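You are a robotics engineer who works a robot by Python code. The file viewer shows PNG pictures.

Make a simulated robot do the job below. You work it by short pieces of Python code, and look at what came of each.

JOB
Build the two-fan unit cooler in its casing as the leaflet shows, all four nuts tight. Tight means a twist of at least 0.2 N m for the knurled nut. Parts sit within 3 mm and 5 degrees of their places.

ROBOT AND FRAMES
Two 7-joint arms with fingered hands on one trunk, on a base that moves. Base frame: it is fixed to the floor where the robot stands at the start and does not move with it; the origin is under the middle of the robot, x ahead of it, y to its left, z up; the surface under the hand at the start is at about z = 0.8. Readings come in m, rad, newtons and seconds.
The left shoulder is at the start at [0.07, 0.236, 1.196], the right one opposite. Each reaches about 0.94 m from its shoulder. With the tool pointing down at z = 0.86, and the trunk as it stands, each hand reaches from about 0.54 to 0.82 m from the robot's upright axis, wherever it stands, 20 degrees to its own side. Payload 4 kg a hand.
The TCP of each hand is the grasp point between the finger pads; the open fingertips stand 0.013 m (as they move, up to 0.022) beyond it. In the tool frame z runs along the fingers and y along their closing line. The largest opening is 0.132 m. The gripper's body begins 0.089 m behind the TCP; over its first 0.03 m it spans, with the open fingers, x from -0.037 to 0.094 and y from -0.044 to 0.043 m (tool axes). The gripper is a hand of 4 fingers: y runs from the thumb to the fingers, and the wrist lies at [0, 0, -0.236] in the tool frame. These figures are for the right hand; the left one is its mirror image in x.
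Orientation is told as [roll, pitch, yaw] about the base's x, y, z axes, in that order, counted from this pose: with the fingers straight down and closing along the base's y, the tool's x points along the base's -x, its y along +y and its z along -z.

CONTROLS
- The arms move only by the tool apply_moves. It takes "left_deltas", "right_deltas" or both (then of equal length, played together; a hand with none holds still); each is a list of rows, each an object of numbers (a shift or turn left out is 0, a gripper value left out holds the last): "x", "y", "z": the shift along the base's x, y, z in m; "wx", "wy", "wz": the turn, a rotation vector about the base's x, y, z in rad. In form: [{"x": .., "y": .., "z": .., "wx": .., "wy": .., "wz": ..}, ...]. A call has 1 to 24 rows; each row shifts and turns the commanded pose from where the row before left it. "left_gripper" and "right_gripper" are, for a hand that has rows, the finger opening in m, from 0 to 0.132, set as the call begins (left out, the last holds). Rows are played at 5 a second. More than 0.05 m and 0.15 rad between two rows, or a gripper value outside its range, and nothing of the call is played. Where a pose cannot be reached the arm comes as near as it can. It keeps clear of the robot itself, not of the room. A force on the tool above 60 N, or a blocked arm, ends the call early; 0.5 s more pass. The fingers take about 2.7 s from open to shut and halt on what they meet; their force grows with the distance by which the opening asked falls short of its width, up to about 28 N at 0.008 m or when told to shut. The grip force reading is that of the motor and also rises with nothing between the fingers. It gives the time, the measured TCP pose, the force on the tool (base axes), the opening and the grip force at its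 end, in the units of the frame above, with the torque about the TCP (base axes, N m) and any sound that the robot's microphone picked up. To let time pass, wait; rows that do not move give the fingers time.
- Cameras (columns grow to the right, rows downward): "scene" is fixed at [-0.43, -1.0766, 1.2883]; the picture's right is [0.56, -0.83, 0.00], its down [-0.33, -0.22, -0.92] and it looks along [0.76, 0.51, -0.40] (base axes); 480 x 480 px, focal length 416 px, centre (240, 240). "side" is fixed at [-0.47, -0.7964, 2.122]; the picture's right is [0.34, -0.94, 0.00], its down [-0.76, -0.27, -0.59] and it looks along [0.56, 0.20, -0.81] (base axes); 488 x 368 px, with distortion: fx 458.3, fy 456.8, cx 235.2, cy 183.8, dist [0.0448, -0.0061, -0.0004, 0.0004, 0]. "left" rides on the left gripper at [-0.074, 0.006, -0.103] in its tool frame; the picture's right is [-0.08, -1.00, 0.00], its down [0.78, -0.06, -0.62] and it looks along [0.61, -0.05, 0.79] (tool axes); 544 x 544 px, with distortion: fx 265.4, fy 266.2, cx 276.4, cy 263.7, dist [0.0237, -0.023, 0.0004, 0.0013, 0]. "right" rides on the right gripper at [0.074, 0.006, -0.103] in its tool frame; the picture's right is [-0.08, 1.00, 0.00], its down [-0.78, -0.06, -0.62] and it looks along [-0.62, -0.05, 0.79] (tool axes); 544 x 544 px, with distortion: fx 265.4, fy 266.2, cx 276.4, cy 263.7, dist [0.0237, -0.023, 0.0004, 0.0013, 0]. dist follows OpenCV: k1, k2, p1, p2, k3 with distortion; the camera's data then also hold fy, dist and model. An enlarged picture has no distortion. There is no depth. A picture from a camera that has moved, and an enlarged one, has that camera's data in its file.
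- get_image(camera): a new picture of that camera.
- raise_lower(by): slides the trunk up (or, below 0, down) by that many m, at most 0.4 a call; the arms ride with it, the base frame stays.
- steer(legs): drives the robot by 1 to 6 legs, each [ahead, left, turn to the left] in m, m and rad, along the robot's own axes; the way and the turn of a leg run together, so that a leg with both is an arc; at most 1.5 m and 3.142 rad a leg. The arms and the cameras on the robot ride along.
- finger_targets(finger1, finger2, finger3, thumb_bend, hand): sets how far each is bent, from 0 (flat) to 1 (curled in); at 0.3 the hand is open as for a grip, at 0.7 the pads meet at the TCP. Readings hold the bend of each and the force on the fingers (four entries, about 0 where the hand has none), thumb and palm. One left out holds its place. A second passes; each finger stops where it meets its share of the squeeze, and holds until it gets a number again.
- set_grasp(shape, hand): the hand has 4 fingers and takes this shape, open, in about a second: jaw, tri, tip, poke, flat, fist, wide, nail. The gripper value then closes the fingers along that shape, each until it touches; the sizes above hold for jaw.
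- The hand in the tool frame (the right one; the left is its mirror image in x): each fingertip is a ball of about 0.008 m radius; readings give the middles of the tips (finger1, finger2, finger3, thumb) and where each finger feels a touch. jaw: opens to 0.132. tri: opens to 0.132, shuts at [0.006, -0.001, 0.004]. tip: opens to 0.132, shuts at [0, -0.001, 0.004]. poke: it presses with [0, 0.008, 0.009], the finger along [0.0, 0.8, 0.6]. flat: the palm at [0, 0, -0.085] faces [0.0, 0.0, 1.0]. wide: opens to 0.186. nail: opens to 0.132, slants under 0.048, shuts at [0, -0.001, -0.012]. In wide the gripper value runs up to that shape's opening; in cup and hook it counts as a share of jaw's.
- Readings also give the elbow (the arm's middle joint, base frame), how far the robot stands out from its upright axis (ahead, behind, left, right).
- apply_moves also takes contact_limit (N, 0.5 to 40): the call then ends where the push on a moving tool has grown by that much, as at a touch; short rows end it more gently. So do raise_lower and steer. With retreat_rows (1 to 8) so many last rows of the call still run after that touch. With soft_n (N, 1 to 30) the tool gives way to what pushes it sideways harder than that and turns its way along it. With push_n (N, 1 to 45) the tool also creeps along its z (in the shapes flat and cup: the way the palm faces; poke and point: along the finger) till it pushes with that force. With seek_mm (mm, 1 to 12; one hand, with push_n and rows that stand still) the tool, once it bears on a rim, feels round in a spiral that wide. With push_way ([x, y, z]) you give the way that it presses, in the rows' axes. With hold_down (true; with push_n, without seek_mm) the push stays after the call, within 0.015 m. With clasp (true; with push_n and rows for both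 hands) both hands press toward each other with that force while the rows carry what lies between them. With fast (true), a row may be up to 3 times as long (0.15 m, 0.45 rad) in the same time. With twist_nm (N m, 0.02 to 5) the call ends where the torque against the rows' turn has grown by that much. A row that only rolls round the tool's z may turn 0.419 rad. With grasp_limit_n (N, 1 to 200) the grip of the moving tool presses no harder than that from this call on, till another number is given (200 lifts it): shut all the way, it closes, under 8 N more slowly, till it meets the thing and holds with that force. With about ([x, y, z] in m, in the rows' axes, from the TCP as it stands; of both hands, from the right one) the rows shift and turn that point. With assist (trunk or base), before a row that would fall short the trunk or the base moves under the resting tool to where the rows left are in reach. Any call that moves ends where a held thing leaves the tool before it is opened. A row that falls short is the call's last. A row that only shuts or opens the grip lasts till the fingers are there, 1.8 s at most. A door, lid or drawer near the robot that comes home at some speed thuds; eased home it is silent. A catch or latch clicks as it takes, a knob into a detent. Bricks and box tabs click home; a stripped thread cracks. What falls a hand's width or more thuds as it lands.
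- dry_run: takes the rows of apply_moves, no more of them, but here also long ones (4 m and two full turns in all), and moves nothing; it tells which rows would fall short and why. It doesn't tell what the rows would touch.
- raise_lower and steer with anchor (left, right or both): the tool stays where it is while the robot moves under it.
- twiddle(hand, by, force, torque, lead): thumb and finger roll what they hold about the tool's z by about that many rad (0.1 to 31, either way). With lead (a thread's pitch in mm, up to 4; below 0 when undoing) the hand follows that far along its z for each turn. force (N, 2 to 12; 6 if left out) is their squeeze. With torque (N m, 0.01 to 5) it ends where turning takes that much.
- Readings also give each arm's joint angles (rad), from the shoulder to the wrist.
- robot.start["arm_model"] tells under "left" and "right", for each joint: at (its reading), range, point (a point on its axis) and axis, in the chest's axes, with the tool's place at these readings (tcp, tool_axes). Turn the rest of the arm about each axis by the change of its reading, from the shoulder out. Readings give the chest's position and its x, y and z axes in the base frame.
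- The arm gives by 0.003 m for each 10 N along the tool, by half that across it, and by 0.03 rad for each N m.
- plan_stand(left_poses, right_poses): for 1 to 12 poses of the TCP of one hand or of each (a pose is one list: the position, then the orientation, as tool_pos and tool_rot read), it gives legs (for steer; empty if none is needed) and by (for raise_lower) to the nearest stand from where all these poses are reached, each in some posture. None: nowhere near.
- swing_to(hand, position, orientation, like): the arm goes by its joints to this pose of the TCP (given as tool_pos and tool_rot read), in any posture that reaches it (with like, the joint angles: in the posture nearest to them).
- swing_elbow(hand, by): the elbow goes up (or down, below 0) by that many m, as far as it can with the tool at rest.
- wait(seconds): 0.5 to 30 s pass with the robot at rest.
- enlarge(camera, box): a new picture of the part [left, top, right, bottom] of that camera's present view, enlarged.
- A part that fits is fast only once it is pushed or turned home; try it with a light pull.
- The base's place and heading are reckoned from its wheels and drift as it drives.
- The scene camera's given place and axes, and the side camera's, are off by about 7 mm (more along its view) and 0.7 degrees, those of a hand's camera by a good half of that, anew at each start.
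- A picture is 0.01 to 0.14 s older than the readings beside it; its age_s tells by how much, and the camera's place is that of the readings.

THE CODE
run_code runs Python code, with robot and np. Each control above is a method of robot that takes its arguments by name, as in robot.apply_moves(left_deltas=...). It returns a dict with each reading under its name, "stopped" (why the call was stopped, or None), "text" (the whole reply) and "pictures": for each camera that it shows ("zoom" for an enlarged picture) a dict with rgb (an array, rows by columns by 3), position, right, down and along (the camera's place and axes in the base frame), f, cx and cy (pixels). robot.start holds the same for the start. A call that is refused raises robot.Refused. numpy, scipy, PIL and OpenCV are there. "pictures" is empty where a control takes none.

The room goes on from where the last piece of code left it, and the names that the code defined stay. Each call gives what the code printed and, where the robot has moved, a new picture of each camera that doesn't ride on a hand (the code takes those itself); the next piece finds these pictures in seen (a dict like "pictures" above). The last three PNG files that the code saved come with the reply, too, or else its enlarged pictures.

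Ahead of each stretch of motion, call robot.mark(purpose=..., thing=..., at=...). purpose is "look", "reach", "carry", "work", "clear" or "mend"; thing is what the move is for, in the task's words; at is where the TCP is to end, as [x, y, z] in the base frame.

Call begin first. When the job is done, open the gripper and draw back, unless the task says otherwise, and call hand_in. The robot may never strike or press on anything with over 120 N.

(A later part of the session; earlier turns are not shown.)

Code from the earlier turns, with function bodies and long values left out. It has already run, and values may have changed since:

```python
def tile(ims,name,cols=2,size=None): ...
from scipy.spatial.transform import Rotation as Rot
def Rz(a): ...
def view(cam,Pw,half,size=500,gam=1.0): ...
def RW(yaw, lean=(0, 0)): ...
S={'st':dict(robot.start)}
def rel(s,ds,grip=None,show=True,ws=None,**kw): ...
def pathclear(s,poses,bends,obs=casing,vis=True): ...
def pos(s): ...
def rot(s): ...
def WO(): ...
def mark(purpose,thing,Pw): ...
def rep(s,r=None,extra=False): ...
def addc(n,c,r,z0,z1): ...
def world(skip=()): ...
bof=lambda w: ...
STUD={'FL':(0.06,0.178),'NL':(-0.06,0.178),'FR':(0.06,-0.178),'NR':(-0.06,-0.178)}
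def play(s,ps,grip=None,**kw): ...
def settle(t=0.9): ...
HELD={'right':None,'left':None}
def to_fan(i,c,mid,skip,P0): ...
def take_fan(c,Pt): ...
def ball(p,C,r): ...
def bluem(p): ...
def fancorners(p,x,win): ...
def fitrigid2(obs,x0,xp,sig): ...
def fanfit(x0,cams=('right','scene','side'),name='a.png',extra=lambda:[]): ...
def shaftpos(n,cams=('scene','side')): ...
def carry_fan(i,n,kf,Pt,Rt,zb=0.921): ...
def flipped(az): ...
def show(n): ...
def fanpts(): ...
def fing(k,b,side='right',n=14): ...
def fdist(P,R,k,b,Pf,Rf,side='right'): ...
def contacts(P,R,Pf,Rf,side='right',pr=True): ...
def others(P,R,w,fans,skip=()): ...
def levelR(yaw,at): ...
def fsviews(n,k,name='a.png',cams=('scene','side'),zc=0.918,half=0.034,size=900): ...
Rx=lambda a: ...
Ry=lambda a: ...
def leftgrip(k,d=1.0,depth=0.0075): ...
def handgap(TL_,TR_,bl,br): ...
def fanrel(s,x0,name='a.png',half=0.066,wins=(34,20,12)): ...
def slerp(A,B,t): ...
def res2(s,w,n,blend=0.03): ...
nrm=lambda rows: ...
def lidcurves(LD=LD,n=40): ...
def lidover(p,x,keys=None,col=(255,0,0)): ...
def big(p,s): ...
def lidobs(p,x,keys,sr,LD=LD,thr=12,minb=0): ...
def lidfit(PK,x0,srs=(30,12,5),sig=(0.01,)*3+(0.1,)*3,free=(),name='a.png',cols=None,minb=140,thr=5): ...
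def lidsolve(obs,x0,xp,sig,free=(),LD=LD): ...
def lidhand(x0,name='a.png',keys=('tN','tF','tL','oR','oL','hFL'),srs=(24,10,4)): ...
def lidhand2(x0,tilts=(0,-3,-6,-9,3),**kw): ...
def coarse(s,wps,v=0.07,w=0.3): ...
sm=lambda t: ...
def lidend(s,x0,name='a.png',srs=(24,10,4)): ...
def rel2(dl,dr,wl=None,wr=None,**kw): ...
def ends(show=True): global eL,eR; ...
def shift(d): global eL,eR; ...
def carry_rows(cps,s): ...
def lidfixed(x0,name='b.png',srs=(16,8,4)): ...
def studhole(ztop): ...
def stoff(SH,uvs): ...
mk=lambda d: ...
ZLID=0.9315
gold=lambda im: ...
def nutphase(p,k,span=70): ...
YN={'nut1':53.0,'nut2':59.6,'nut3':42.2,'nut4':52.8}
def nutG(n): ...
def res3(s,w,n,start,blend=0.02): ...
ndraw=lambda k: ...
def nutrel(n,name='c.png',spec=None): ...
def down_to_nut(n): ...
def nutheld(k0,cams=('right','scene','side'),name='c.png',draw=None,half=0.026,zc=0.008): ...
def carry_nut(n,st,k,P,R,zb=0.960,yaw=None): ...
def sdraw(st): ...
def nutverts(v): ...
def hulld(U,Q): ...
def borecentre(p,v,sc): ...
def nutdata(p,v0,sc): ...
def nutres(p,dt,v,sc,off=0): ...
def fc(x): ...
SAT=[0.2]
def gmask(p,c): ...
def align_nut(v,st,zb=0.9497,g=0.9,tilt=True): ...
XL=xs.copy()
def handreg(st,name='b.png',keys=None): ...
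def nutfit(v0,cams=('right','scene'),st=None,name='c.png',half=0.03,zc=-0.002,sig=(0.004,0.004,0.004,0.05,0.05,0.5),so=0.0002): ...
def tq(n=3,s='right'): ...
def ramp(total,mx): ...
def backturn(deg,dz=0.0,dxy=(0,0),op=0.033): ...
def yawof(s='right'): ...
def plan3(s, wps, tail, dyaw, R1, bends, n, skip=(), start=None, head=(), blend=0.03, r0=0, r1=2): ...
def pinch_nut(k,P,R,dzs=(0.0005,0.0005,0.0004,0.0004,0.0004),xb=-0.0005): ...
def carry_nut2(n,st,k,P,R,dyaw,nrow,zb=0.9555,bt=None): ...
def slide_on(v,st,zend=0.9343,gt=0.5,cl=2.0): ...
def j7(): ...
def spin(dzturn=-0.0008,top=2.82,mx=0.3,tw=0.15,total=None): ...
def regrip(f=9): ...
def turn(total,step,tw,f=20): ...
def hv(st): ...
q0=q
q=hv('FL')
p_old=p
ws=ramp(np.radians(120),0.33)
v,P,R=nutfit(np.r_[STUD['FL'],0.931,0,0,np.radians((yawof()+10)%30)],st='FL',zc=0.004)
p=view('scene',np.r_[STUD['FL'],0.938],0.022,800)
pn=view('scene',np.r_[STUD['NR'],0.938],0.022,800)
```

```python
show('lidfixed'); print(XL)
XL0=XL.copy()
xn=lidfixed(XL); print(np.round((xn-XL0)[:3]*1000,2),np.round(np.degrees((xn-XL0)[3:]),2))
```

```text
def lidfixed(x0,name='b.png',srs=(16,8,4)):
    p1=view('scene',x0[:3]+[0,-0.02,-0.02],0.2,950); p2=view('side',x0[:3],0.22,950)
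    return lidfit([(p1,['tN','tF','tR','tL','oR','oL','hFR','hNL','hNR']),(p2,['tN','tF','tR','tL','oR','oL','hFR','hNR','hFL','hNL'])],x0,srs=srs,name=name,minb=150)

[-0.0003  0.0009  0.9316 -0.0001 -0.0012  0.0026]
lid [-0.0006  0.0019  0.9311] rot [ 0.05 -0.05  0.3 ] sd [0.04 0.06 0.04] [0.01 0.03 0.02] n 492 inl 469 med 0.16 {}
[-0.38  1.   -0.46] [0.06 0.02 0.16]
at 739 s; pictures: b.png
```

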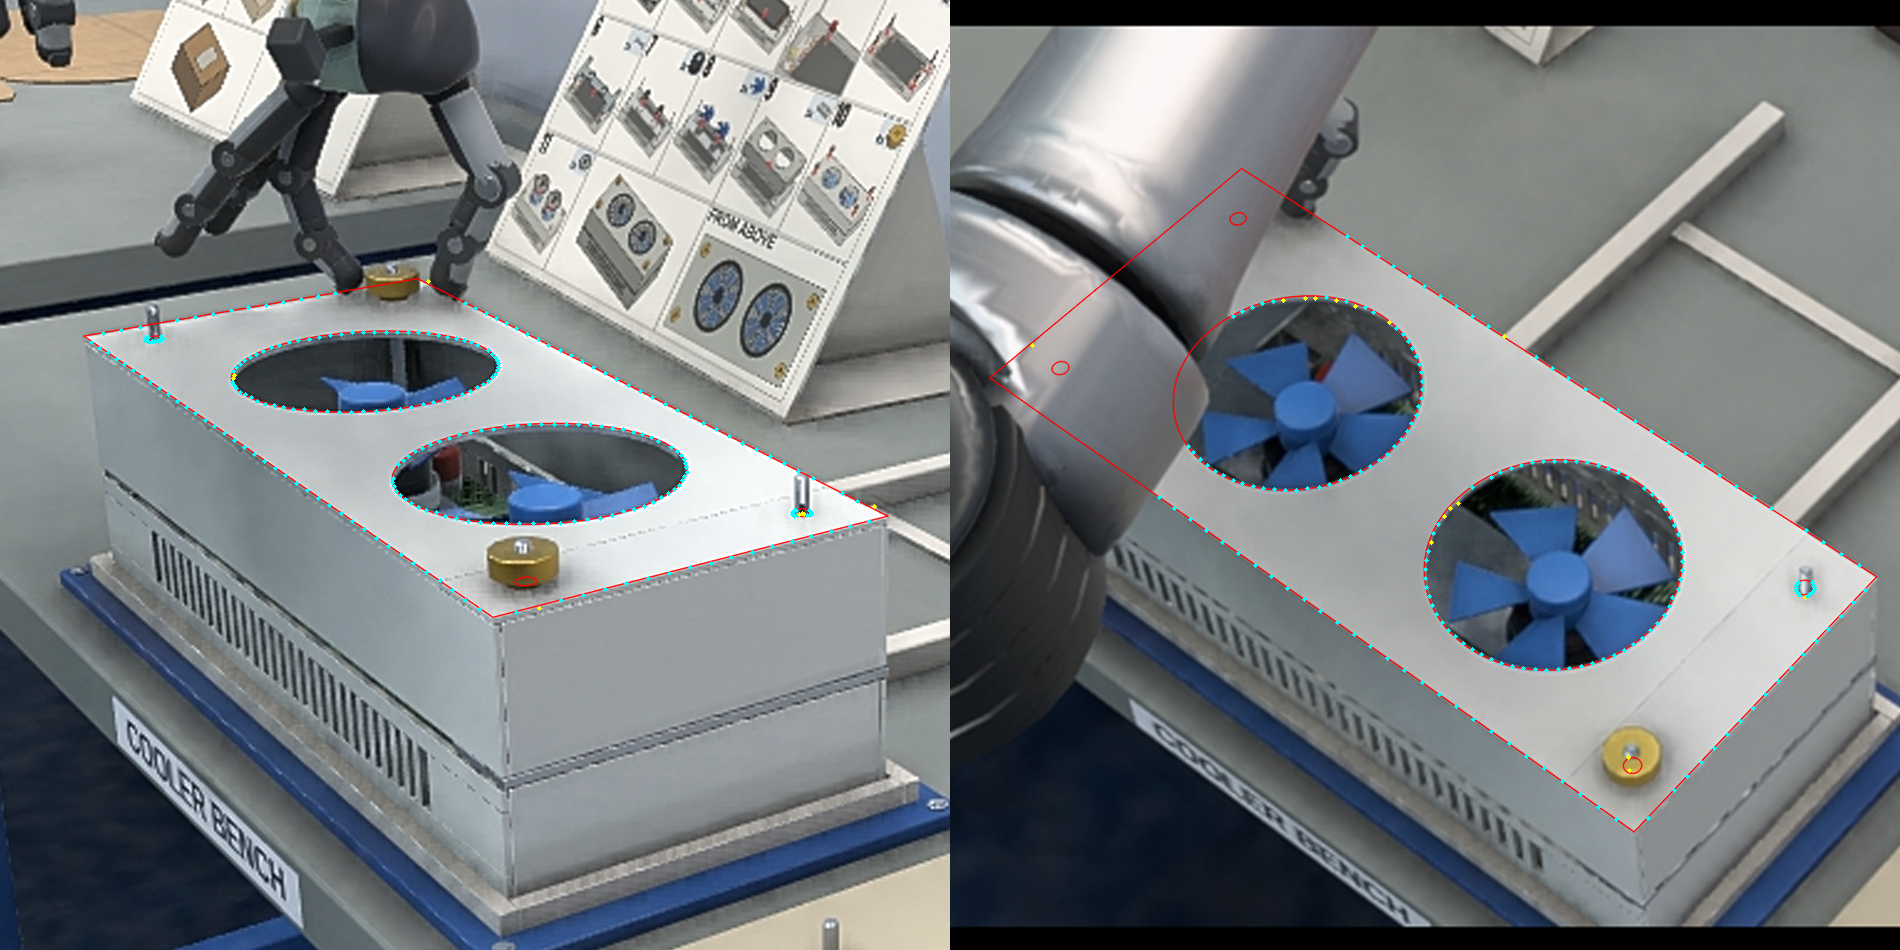

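```python
def setlid(xn):
    global XL,ZLID
    a=xn[5]-XL[5]
    for k_ in STUD: STUD[k_]=tuple((Rz(a)[:2,:2]@(np.array(STUD[k_])-XL[:2])+xn[:2]).round(5))
    XL=xn.copy(); ZLID=float(xn[2])
setlid(xn); print(STUD,ZLID)
v,P,R=nutfit(np.r_[STUD['FL'],0.931,0,0,v[5]],st='FL',zc=0.004,sig=(0.004,0.004,0.004,0.005,0.005,0.5)); print(P,pos('right'))
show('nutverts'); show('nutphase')
```

```text
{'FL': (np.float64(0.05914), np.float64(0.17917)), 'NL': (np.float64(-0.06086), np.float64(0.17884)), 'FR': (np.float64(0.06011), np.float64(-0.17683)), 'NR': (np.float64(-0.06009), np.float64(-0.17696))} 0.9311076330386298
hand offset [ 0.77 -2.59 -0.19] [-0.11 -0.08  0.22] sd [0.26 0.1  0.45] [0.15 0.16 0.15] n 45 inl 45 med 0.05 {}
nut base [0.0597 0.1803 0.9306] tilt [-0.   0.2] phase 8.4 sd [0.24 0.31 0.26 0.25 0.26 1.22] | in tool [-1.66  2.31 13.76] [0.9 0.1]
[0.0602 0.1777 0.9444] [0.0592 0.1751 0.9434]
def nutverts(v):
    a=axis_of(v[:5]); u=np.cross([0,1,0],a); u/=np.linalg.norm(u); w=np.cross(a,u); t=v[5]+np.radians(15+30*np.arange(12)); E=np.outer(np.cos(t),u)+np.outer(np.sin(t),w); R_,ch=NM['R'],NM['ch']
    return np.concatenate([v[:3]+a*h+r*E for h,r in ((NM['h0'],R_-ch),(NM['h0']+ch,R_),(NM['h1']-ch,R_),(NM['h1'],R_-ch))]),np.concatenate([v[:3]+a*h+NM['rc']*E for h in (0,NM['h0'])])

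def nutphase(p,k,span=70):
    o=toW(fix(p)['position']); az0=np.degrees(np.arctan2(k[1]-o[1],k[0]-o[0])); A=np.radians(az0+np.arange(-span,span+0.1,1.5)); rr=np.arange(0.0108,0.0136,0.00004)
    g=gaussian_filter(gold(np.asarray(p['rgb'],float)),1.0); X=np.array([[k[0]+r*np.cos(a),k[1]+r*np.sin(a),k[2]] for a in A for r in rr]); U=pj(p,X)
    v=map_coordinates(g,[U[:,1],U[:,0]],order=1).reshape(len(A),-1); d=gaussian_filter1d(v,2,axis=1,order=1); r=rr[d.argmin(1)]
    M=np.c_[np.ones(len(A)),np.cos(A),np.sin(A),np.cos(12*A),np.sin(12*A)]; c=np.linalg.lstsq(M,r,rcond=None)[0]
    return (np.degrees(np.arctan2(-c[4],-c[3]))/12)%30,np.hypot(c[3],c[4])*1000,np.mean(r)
at 739 s; pictures: b.png, c.png
```

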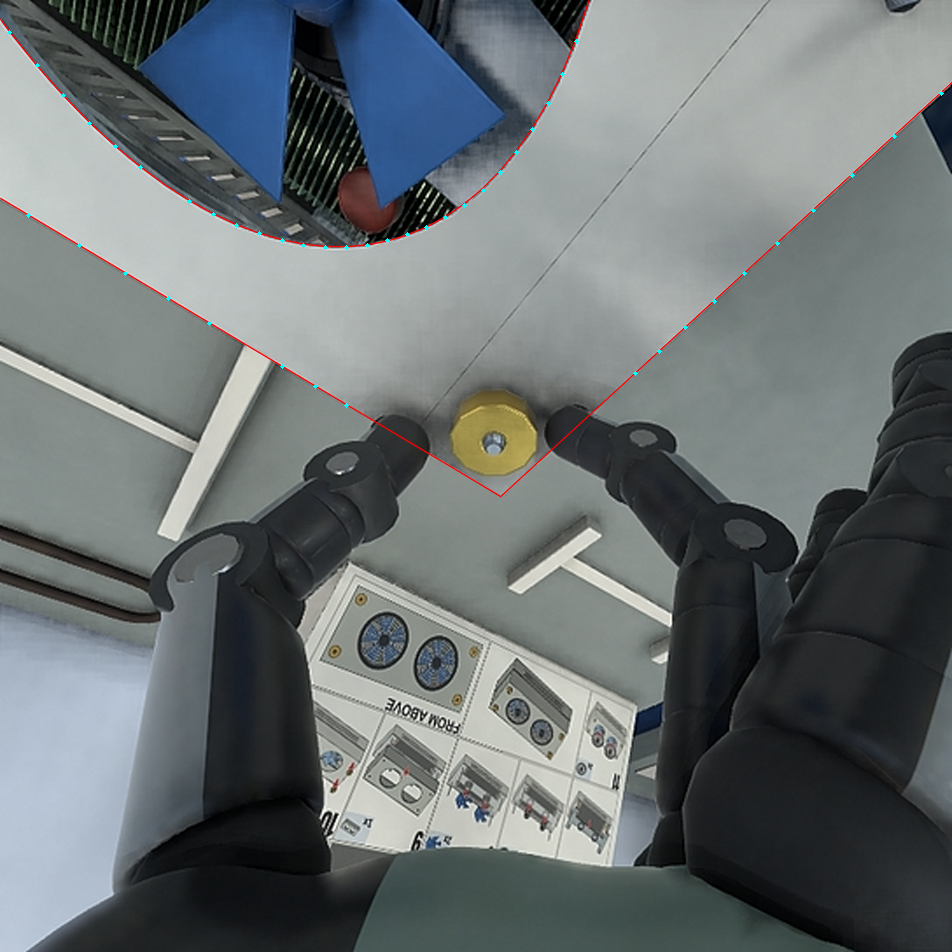

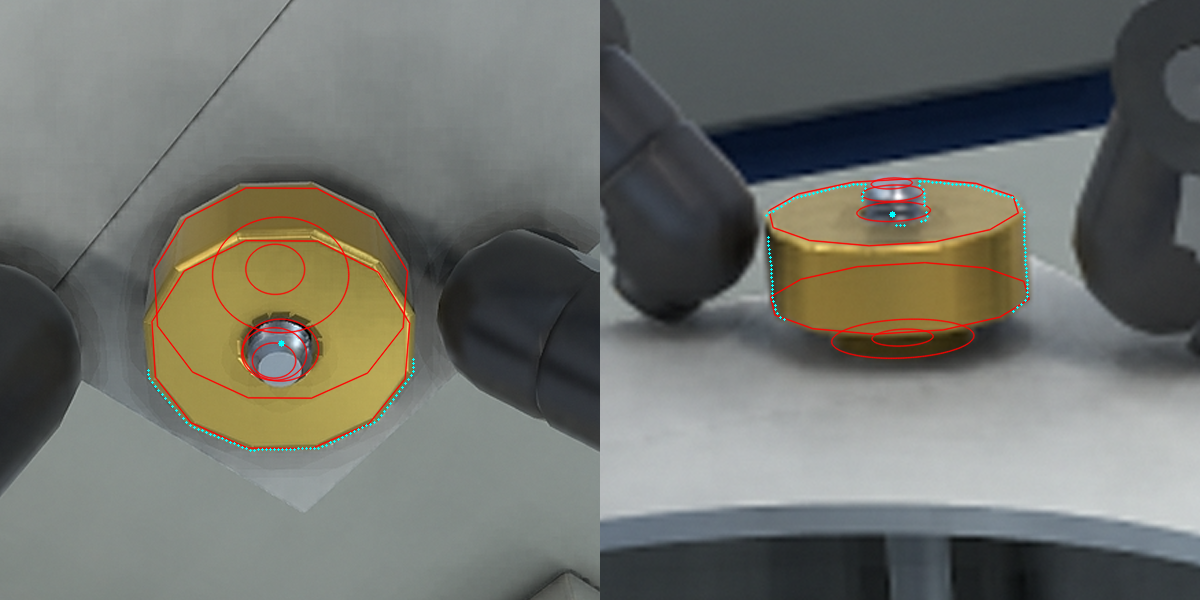

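```python
Rt=RW(33); w=Rot.from_matrix(Rt@rot('right').T).as_rotvec()
d=R@np.array([0.0,0.0024,0]); d[2]=-0.0003
fr=(0.4,0.35,0.25)
r=rel('right',[d*f for f in fr],ws=[w*f for f in fr],grip=0.030)
regrip(28)
q=hv('FL'); tile([q['rgb']],'b.png',1)
```

```text
right t=740.3 [0.0586 0.178  0.9434] yaw 32.8 lean (0.1,-0.1) F [ 1.1 -0.7 -0.4] T [-0.01  0.02  0.  ] open 0.0293 grip 0.0 | stop: -
right t=741.6 [0.0587 0.1766 0.9432] yaw 32.6 lean (0.0,-0.3) F [ 0.3 -0.6 -1. ] T [ 0.04 -0.01 -0.18] open 0.0214 grip 28.1 | stop: -
   q [1.73, -0.14, -2.12, 1.49, -1.0, 0.2, 1.09] cz 1.3602 ff [0.1, 25.2, 0.0, 0.1, 25.7, 0.1] tips(mm) [[23.4, 90.8, -3.6], [-0.2, 17.1, 4.0], [-23.0, 90.9, -2.6], [-0.7, -20.6, 2.9]]
   meanF [ 0.6 -0.3  0.1]   touch [None, [0.9, 11.8, 4.5], None, [-1.7, -13.4, 2.6]]
at 742 s; pictures: scene, side, b.png
```

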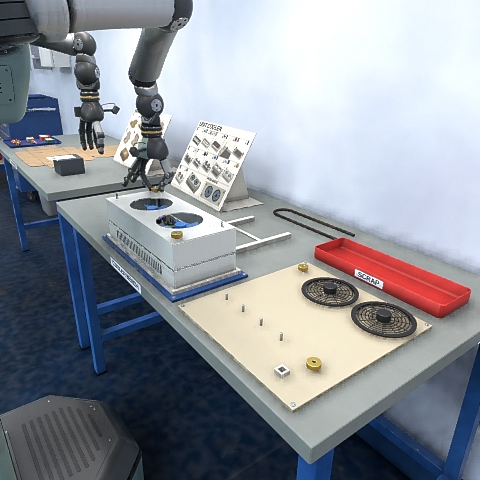

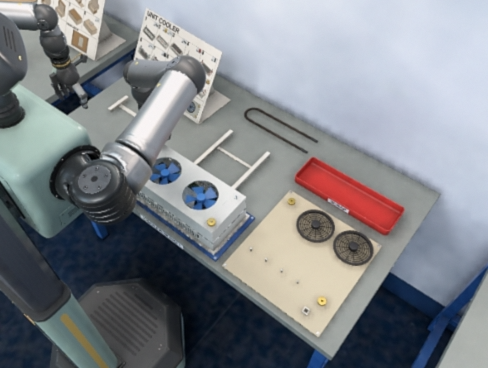

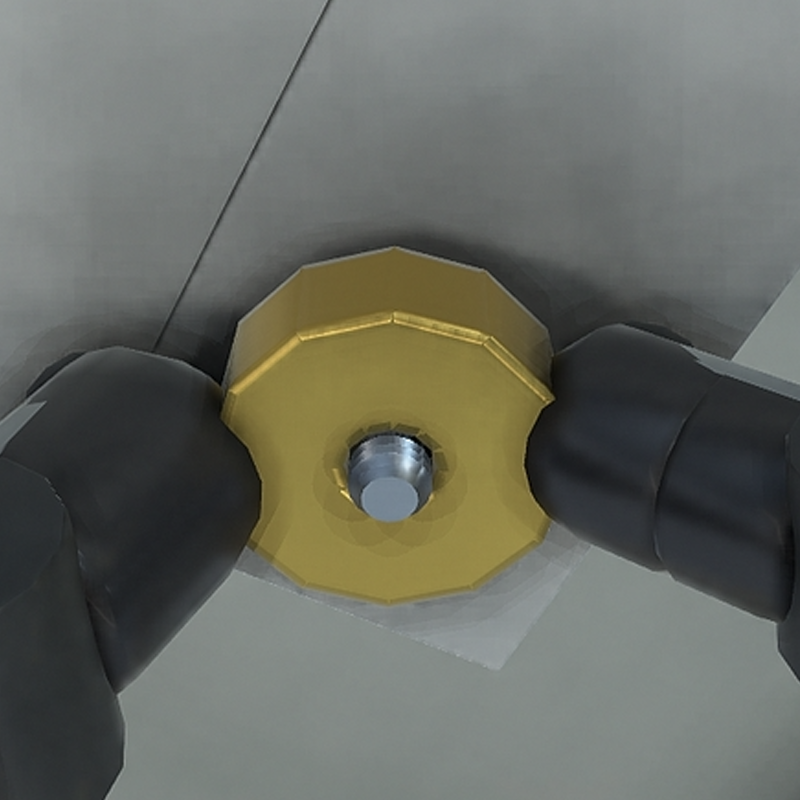

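```python
def tz(): return float((np.array(S['st']['right_torque'])@WO())[2])
q0=q
r=rel('right',[(0,0,0)]*4,ws=[(0,0,-0.035)]*4,twist_nm=0.48); rep('right',extra=True)
q=hv('FL'); tile([q0['rgb'],q['rgb']],'b.png',2)
```

```text
right t=742.8 [0.0583 0.1764 0.943 ] yaw 24.5 lean (0.5,-0.3) F [-0.8 -0.1  0.2] T [0.02 0.02 0.05] open 0.0212 grip 28.1 | stop: -
right t=742.8 [0.0583 0.1764 0.943 ] yaw 24.5 lean (0.5,-0.3) F [-0.8 -0.1  0.2] T [0.02 0.02 0.05] open 0.0212 grip 28.1 | stop: -
   q [1.71, -0.13, -2.09, 1.48, -1.03, 0.18, 1.21] cz 1.3602 ff [0.0, 24.0, 0.1, 0.0, 24.5, 0.0] tips(mm) [[23.4, 78.1, 3.2], [-0.2, 17.1, 4.0], [-23.1, 80.8, 4.3], [0.0, -19.4, 2.8]]
   touch [None, [-0.2, 11.3, 4.4], None, [-1.6, -12.7, 3.0]]
at 743 s; pictures: scene, side, b.png
```

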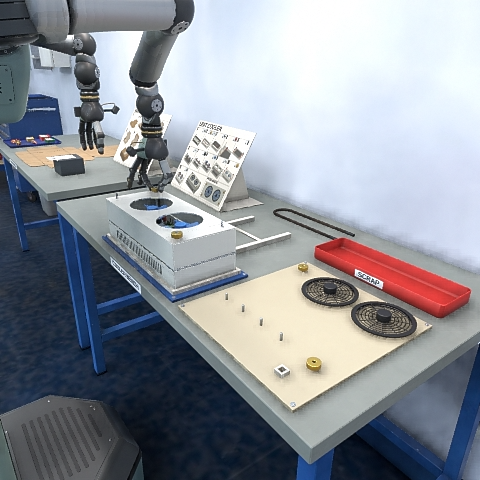

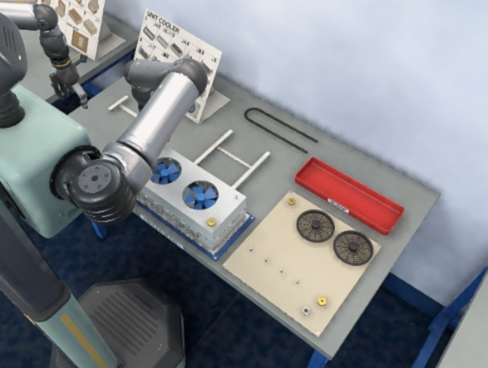

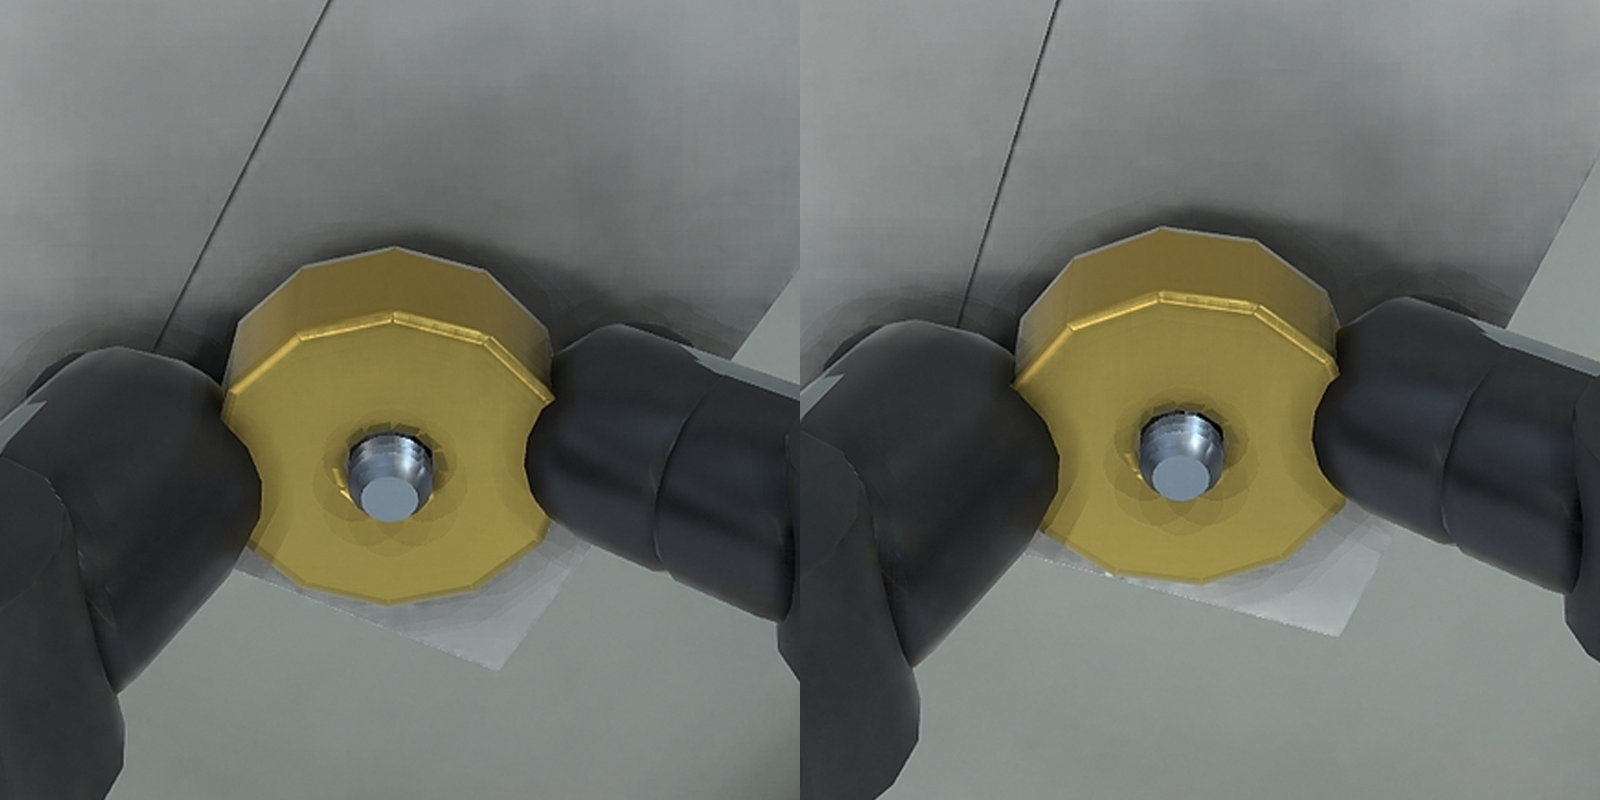

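```python
q0=q
r=rel('right',[(0,0,0)]*4,ws=[(0,0,-0.035)]*4,twist_nm=0.27); rep('right',extra=True)
q=hv('FL'); tile([q0['rgb'],q['rgb']],'b.png',2)
```

```text
right t=743.8 [0.0585 0.1767 0.943 ] yaw 16.9 lean (0.1,-0.3) F [ 1.4 -2.2 -0.8] T [0.   0.   0.17] open 0.0211 grip 27.9 | stop: -
right t=743.8 [0.0585 0.1767 0.943 ] yaw 16.9 lean (0.1,-0.3) F [ 1.4 -2.2 -0.8] T [0.   0.   0.17] open 0.0211 grip 27.9 | stop: -
   q [1.69, -0.13, -2.07, 1.48, -1.06, 0.16, 1.33] cz 1.3618 ff [0.1, 24.1, 0.1, 0.0, 26.4, 0.0] tips(mm) [[22.8, 77.8, 4.2], [-0.2, 17.1, 4.0], [-23.1, 80.8, 4.3], [0.0, -19.4, 2.8]]
   touch [None, [0.2, 11.5, 3.6], None, [-0.7, -12.5, 3.5]]
at 744 s; pictures: scene, side, b.png
```

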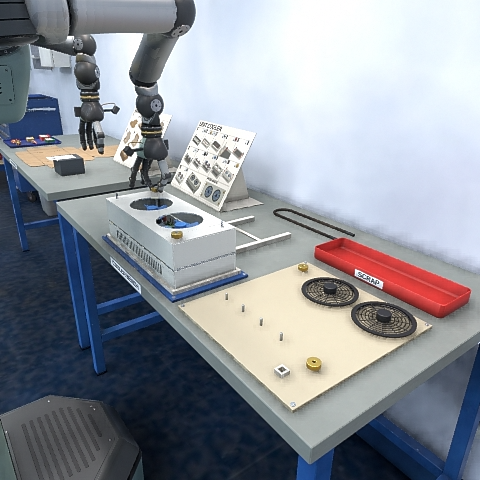

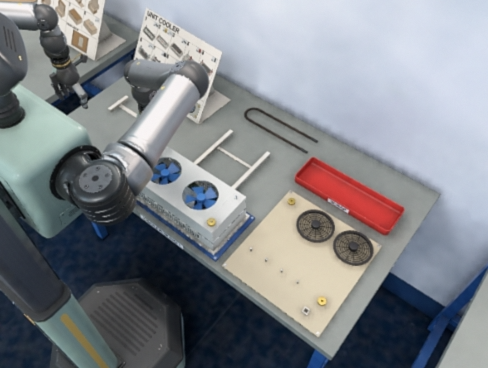

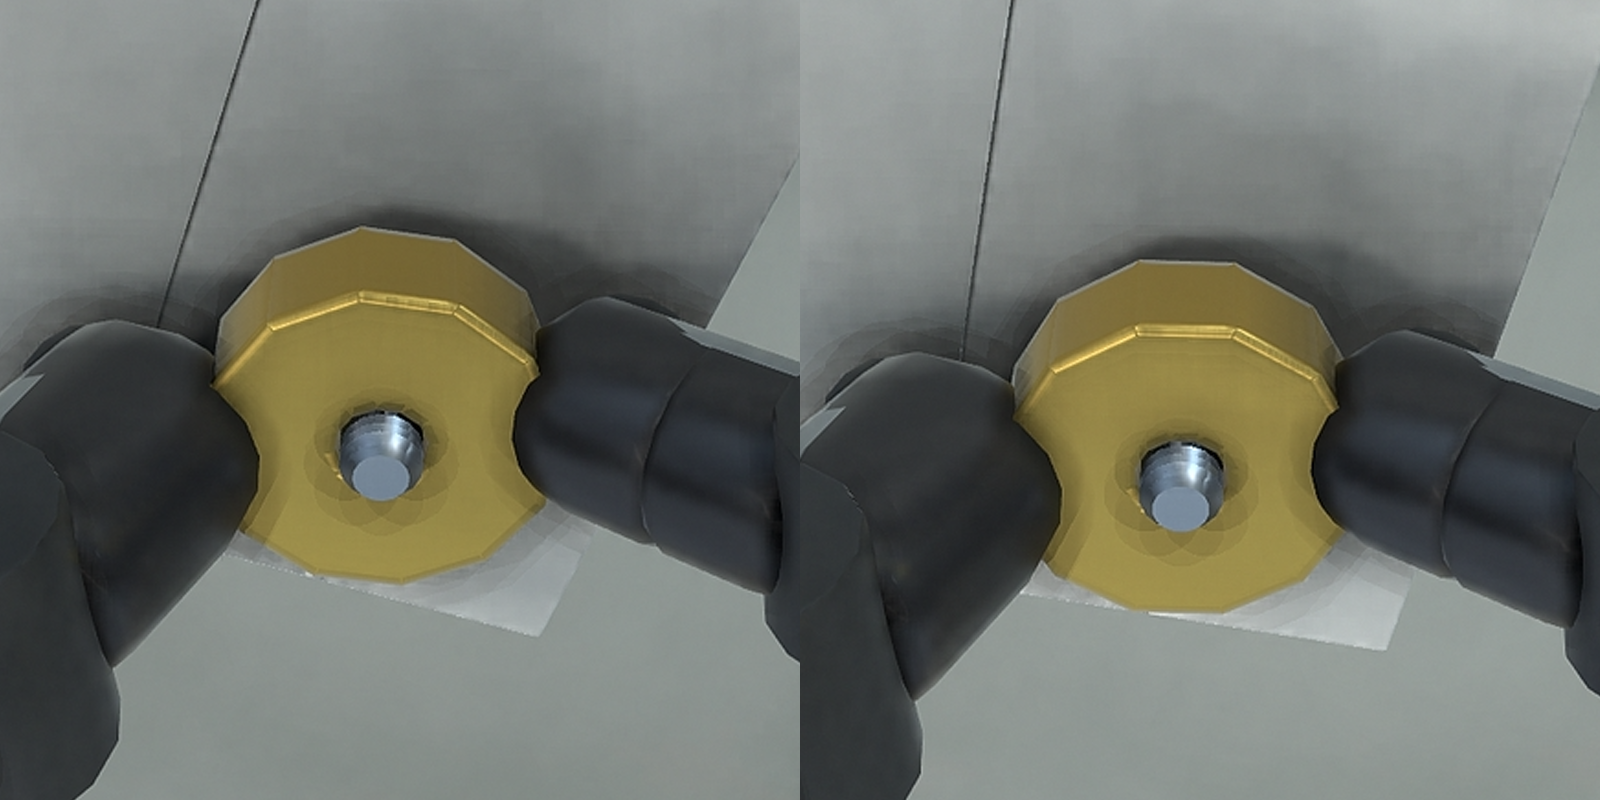

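```python
q0=q
r=rel('right',[(0,0,0)]*4,ws=[(0,0,-0.035)]*4,twist_nm=0.17); rep('right',extra=True)
q=hv('FL'); tile([q0['rgb'],q['rgb']],'b.png',2)
```

```text
right t=744.9 [0.0587 0.1767 0.9432] yaw 9.1 lean (0.3,-0.6) F [-0.8 -0.7  0.2] T [0.04 0.04 0.29] open 0.0211 grip 28.2 | stop: -
right t=744.9 [0.0587 0.1767 0.9432] yaw 9.1 lean (0.3,-0.6) F [-0.8 -0.7  0.2] T [0.04 0.04 0.29] open 0.0211 grip 28.2 | stop: -
   q [1.68, -0.11, -2.05, 1.48, -1.08, 0.15, 1.46] cz 1.3619 ff [0.0, 26.9, 0.0, 0.0, 27.9, 0.0] tips(mm) [[22.8, 77.8, 4.2], [-0.2, 17.1, 4.0], [-23.1, 80.8, 4.3], [0.0, -19.4, 2.8]]
   touch [None, [-1.2, 10.8, 3.9], None, [1.0, -13.1, 3.6]]
at 745 s; pictures: scene, side, b.png
```

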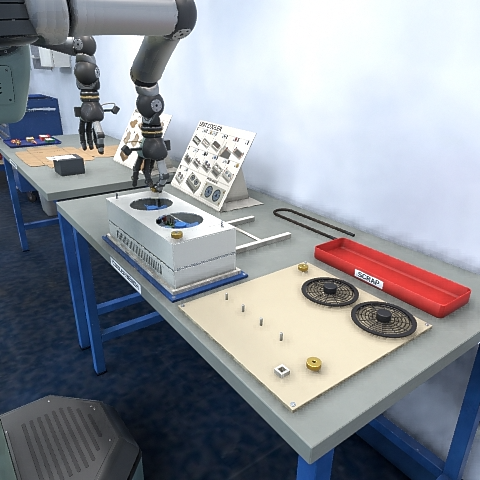

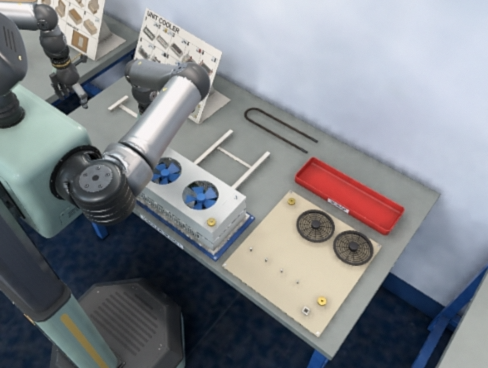

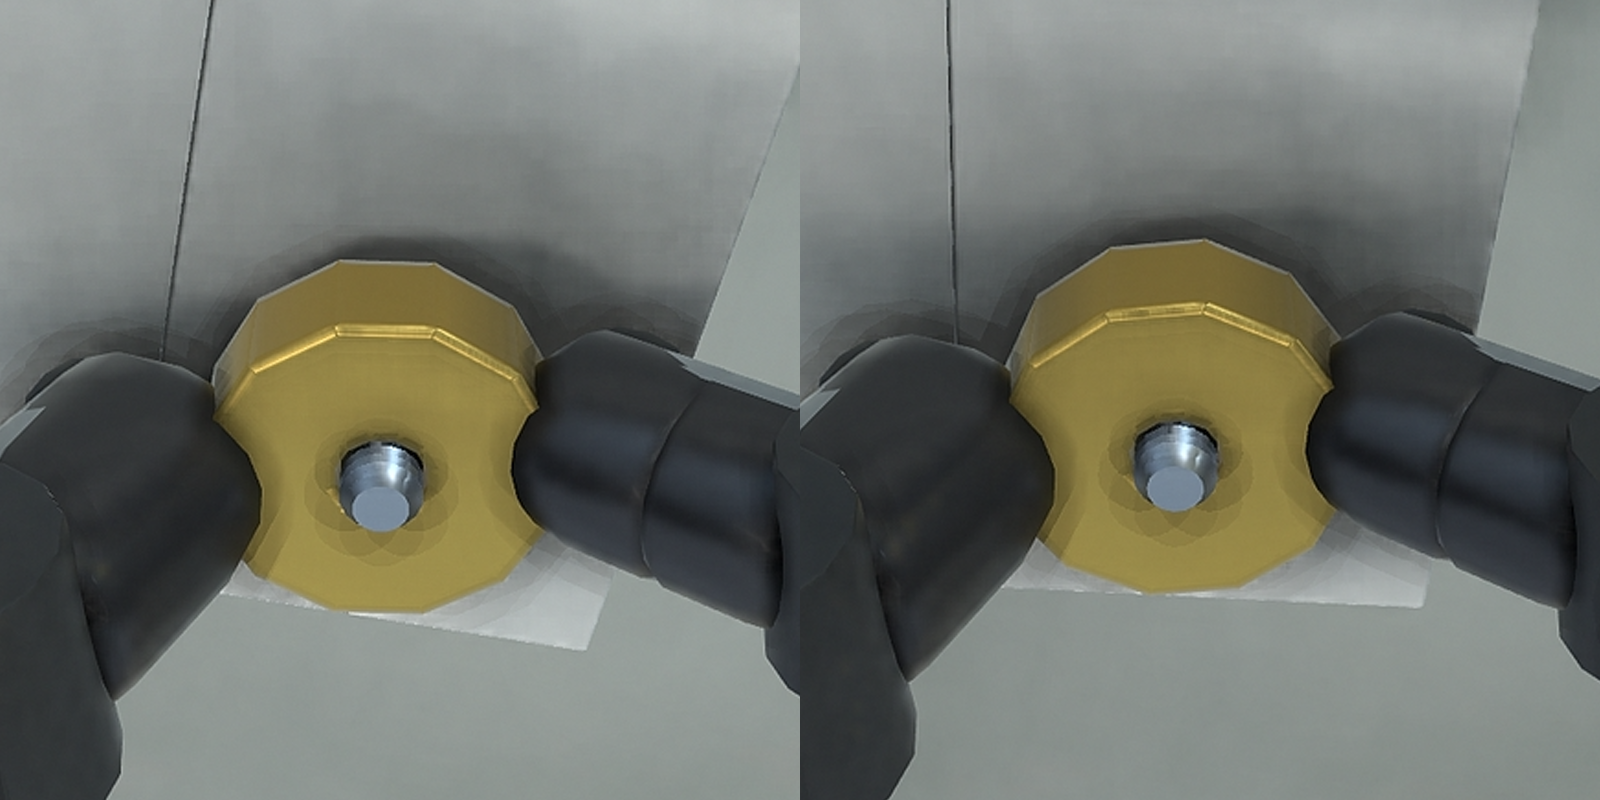

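```python
q0=q
r=rel('right',[(0,0,0)]*2,ws=[(0,0,-0.035)]*2,twist_nm=0.12); rep('right',extra=True)
q=hv('FL'); tile([q0['rgb'],q['rgb']],'b.png',2); tq(2)
```

```text
right t=745.5 [0.0583 0.1766 0.9432] yaw 5.1 lean (0.2,-0.2) F [ 1.6 -1.6  1.3] T [0.03 0.   0.36] open 0.0211 grip 28.1 | stop: -
right t=745.5 [0.0583 0.1766 0.9432] yaw 5.1 lean (0.2,-0.2) F [ 1.6 -1.6  1.3] T [0.03 0.   0.36] open 0.0211 grip 28.1 | stop: -
   q [1.67, -0.11, -2.04, 1.48, -1.1, 0.14, 1.52] cz 1.3618 ff [0.1, 27.7, 0.0, 0.1, 29.9, 0.0] tips(mm) [[22.8, 77.8, 4.2], [-0.2, 17.1, 4.0], [-23.1, 80.8, 4.3], [0.0, -19.4, 2.8]]
   touch [None, [-0.4, 11.4, 4.5], None, [1.0, -12.4, 2.7]]
T [0.34 0.32] mean [0.   0.   0.33] F [ 1.2 -2.4 -0.1]
at 747 s; pictures: scene, side, b.png
```

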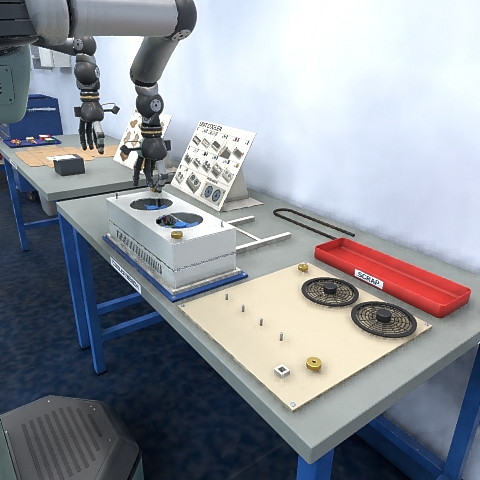

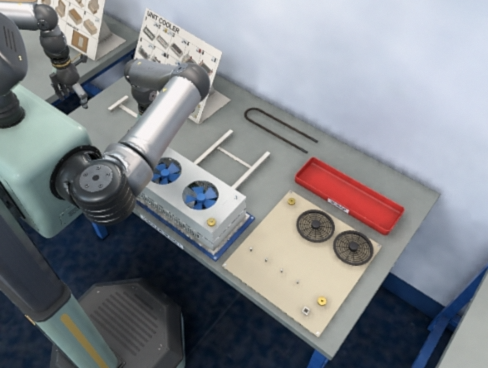

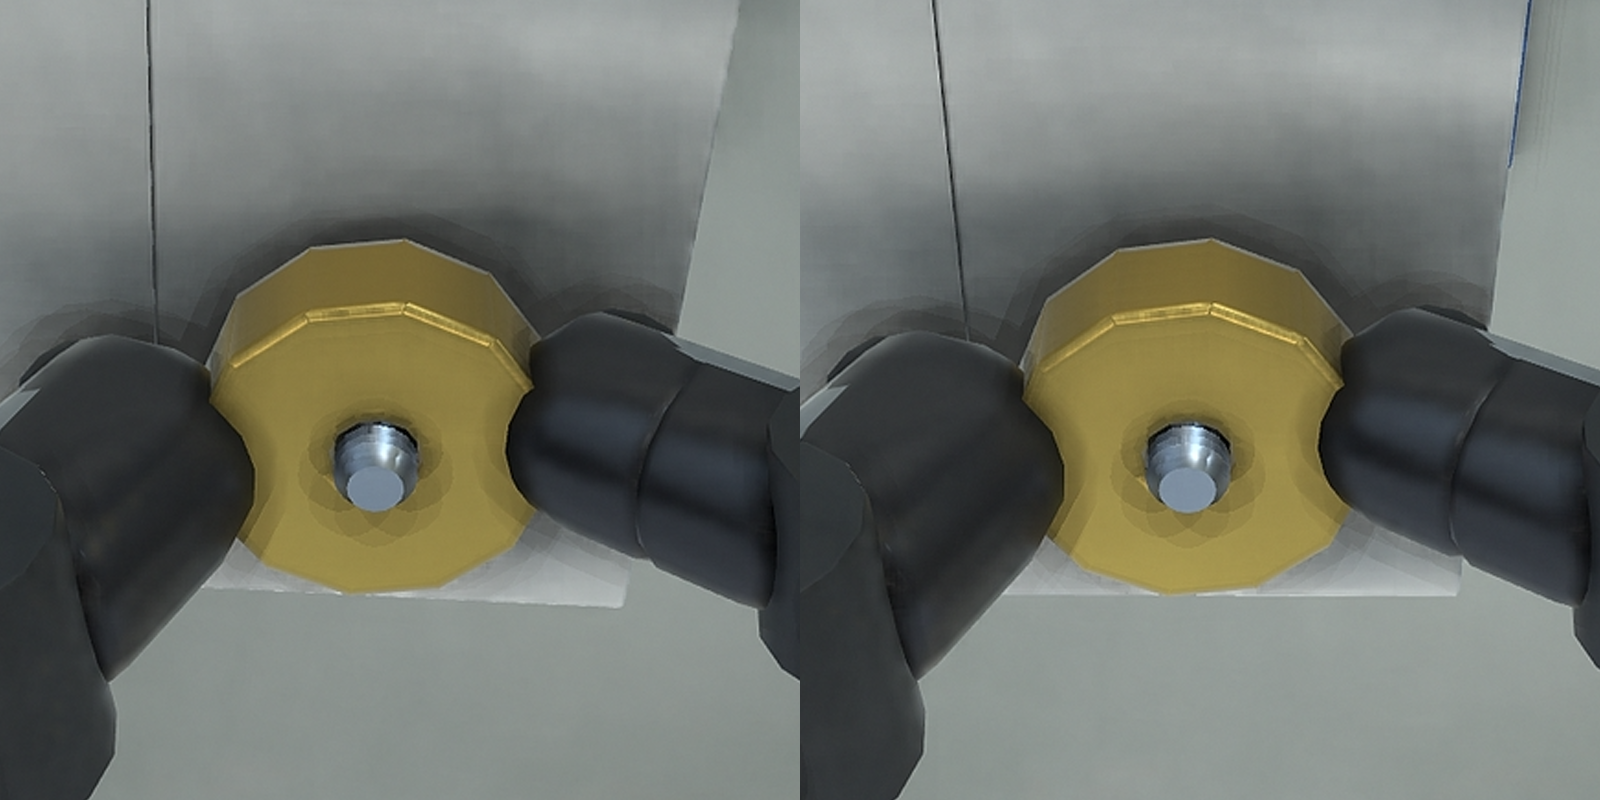

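```python
addc('nFL',STUD['FL'],0.013,0.931,0.9445); addc('holder',(-0.085,-0.555),0.018,0.81,0.826)
HELD['right']=None
YN['nut3']=132.2
def to_nut(n,st,mid,nrow=18):
    Pg,Rg=nutG(n); H=Pg+[0,0,0.022]; tl=[0.009,0.005,0.002]; top=H+[0,0,sum(tl)]; P0=pos('right')
    u=np.array(mid[:2])-P0[:2]; u/=np.linalg.norm(u)
    wps=[np.r_[P0[:2]+u*0.012,0.99],np.array(mid),np.r_[top[:2],0.92],top]
    dy=(YN[n]-yawof())%360
    ps,c_,ok=plan3('right',wps,tl,dy,Rg,[0.02,bof(0.036),0.02,bof(0.036)],nrow,skip=('board','stud'+st,'n'+st),head=(0.005,0.010),r0=2,r1=1)
    c2=pathclear('right',ps[3:]+[(Pg,Rg)],[0.02,bof(0.036),0.02,bof(0.036)],obs=world(('board',n))); c3=pathclear('right',[(Pg+[0,0,0.001],Rg),(Pg,Rg)],[0.26,bof(0.022),0.26,bof(0.022)],obs=world(('board',n))); print(c2[:2],c3[:2],dy)
    return ps,min(c2[0],c3[0]),ok,Pg
ps,c_,ok,Pg=to_nut('nut3','FL',(0.01,-0.40,0.99),nrow=19)
assert ok and c_>0.008
mark('clear','knurled nut 2',np.r_[STUD['FL'],0.96])
rel('right',[(0,0,0.0004)],grip=0.036); rep('right',extra=True)
assert S['st']['right_opening']>0.031
ps,c_,ok,Pg=to_nut('nut3','FL',(0.01,-0.40,0.99),nrow=19)
assert ok and c_>0.008
mark('reach','knurled nut 3',Pg)
play('right',ps); settle(); rep('right',extra=True)
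SAT[0]=0.36
k,P,R=nutrel('nut3')
```

```text
24 rows; step 0.0472 turn 0.113; clearance (-0.0003, 'lid') [0.058 0.177 0.945] every row is in reach
(0.023, 'studFL') (0.015, 'holder') 127.2189228772509
right t=748.0 [0.0574 0.1777 0.9457] yaw 4.4 lean (0.3,-0.3) F [ 0.3 -0.1 -0.3] T [ 0.01  0.   -0.02] open 0.0362 grip 0.1 | stop: -
right t=748.0 [0.0574 0.1777 0.9457] yaw 4.4 lean (0.3,-0.3) F [ 0.3 -0.1 -0.3] T [ 0.01  0.   -0.02] open 0.0362 grip 0.1 | stop: -
   q [1.67, -0.11, -2.04, 1.48, -1.1, 0.14, 1.54] cz 1.3604 ff [0.0, 0.0, 0.0, 0.0, 0.1, 0.1] tips(mm) [[23.4, 100.4, -10.7], [-0.7, 26.6, 5.3], [-23.0, 100.7, -9.9], [-0.1, -28.7, 3.7]]
24 rows; step 0.0472 turn 0.113; clearance (0.0022, 'lid') [0.057 0.178 0.947] every row is in reach
(0.0244, 'studFL') (0.015, 'holder') 127.79216715189992
right t=753.9 [-0.0122 -0.5613  0.8449] yaw 132.3 lean (0.3,-0.5) F [-0.3  0.1 -0.3] T [ 0.01 -0.03  0.  ] open 0.0355 grip 0.1 | stop: -
right t=753.9 [-0.0122 -0.5613  0.8449] yaw 132.3 lean (0.3,-0.5) F [-0.3  0.1 -0.3] T [ 0.01 -0.03  0.  ] open 0.0355 grip 0.1 | stop: -
   q [1.47, 1.33, -2.19, 1.23, -0.88, 0.21, -2.32] cz 1.3574 ff [0.1, 0.0, 0.0, 0.0, 0.1, 0.0] tips(mm) [[23.8, 103.1, -12.0], [-0.7, 26.6, 5.3], [-23.3, 102.5, -12.4], [-0.1, -28.7, 3.7]]
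base [-0.0121 -0.5613  0.8106] tilt deg [-0.  0.] sd [0.08 0.1  0.17 0.17 0.17] n 32 rms 0.10
in tool [-0.15  1.29 33.25] P [-0.0108 -0.5608  0.8438] read [-0.0122 -0.5613  0.8449]
at 754 s; pictures: scene, side, c.png
```

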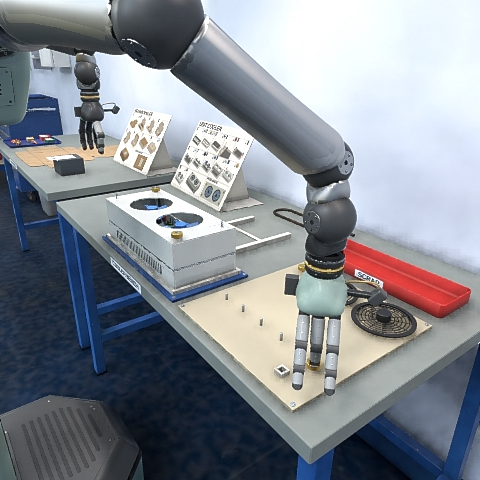

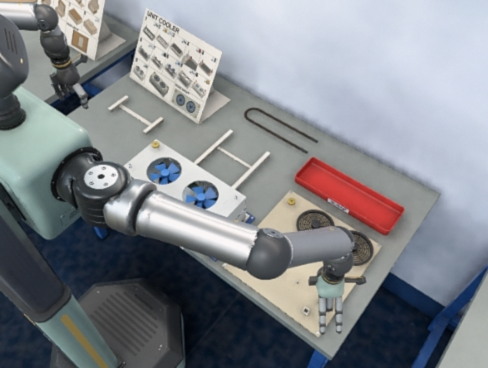

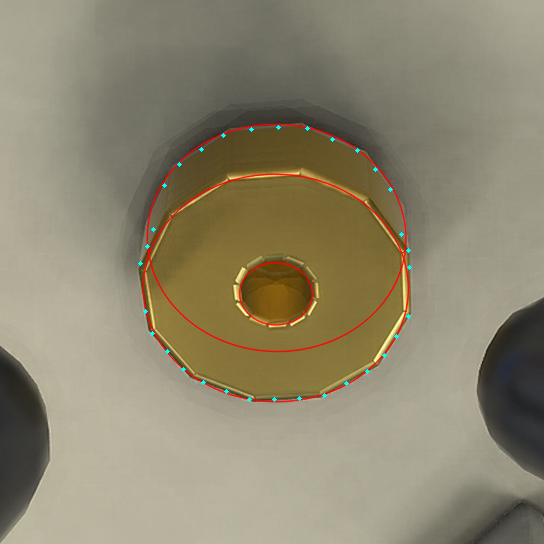

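```python
k,P,R=down_to_nut('nut3')
```

```text
base [-0.0121 -0.5613  0.8106] tilt deg [-0.  0.] sd [0.08 0.1  0.17 0.17 0.17] n 32 rms 0.10
in tool [-0.15  1.28 33.25] P [-0.0108 -0.5608  0.8438] read [-0.0122 -0.5613  0.8449]
[-0.0023 -0.0016 -0.0205]
right t=756.1 [-0.0135 -0.5626  0.8236] yaw 132.3 lean (0.3,-0.5) F [-0.2 -0.2  1.1] T [ 0.01 -0.02 -0.02] open 0.0355 grip 0.1 | stop: -
right t=756.1 [-0.0135 -0.5626  0.8236] yaw 132.3 lean (0.3,-0.5) F [-0.2 -0.2  1.1] T [ 0.01 -0.02 -0.02] open 0.0355 grip 0.1 | stop: -
   q [1.4, 1.3, -2.2, 1.19, -0.81, 0.23, -2.3] cz 1.3574 ff [0.0, 0.1, 0.0, 0.0, 0.0, 0.0] tips(mm) [[23.8, 103.1, -12.0], [-0.7, 26.6, 5.3], [-23.3, 102.5, -12.4], [-0.1, -28.7, 3.7]]
base [-0.0122 -0.5616  0.8104] tilt deg [-0.  0.] sd [0.09 0.11 0.17 0.17 0.17] n 32 rms 0.10
in tool [ 0.37 -1.09 13.09] P [-0.0132 -0.5621  0.8235] read [-0.0135 -0.5626  0.8236]
at 756 s; pictures: scene, side, c.png
```

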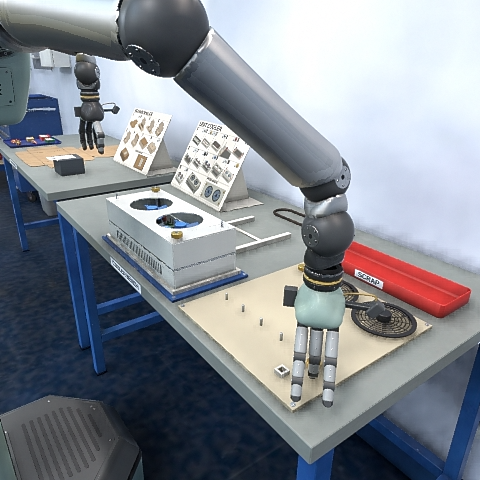

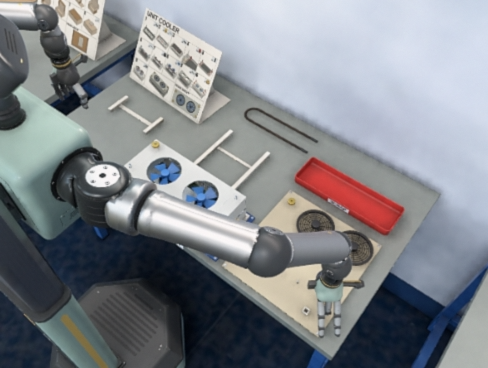

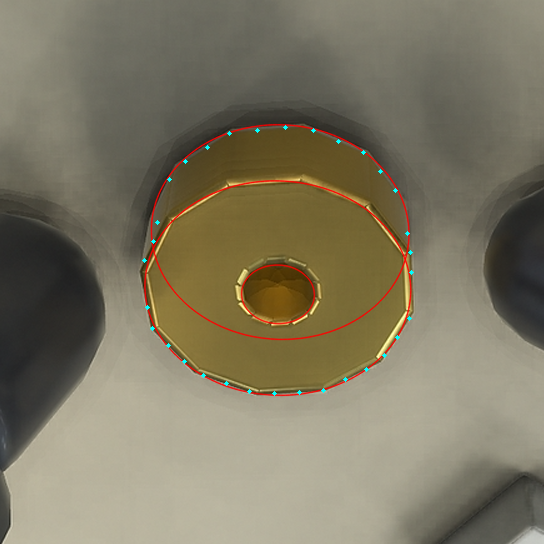

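```python
pinch_nut(k,P,R,dzs=(0.0004,0.0004,0.0003))
k,P,R=nutheld(np.r_[k[:2],0.8105,0,0],cams=('right',))
```

```text
right t=757.0 [-0.014  -0.5637  0.8232] yaw 132.3 lean (0.3,-0.5) F [ 0.4 -0.4  0. ] T [ 0.03 -0.02  0.02] open 0.0355 grip 0.1 | stop: -
right t=757.0 [-0.014  -0.5637  0.8232] yaw 132.3 lean (0.3,-0.5) F [ 0.4 -0.4  0. ] T [ 0.03 -0.02  0.02] open 0.0355 grip 0.1 | stop: -
   q [1.4, 1.29, -2.2, 1.18, -0.8, 0.23, -2.3] cz 1.3574 ff [0.0, 0.0, 0.0, 0.0, 0.0, 0.0] tips(mm) [[23.8, 103.1, -12.0], [-0.7, 26.6, 5.3], [-23.3, 102.5, -12.4], [-0.1, -28.7, 3.7]]
right t=758.5 [-0.014  -0.5637  0.8231] yaw 132.3 lean (0.3,-0.5) F [-0.1  0.5 -0.1] T [-0.03  0.02 -0.02] open 0.0225 grip 8.4 | stop: -
right t=759.1 [-0.0139 -0.5636  0.8231] yaw 132.3 lean (0.3,-0.5) F [ 0.5  0.4 -0.8] T [-0.02  0.02  0.02] open 0.0221 grip 8.6 | stop: -
   q [1.4, 1.29, -2.2, 1.18, -0.8, 0.23, -2.3] cz 1.3574 ff [0.0, 6.9, 0.0, 0.0, 7.0, 0.1] tips(mm) [[23.3, 88.1, -0.7], [-0.1, 17.8, 4.8], [-23.1, 84.9, 0.9], [0.3, -21.6, 3.2]]
   meanF [-0.3  0.  -0.3]   touch [None, [-0.3, 13.2, 5.6], None, [0.3, -12.9, 4.4]]
base [-0.014  -0.563   0.8117] tilt deg [-1.8  1.4] sd [0.69 0.82 0.94 1.78 1.83] n 22 rms 0.09
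in tool [-0.4  -0.19 10.87] axis [ -2.8   0.3 -57.2]
at 759 s; pictures: scene, side, c.png
```

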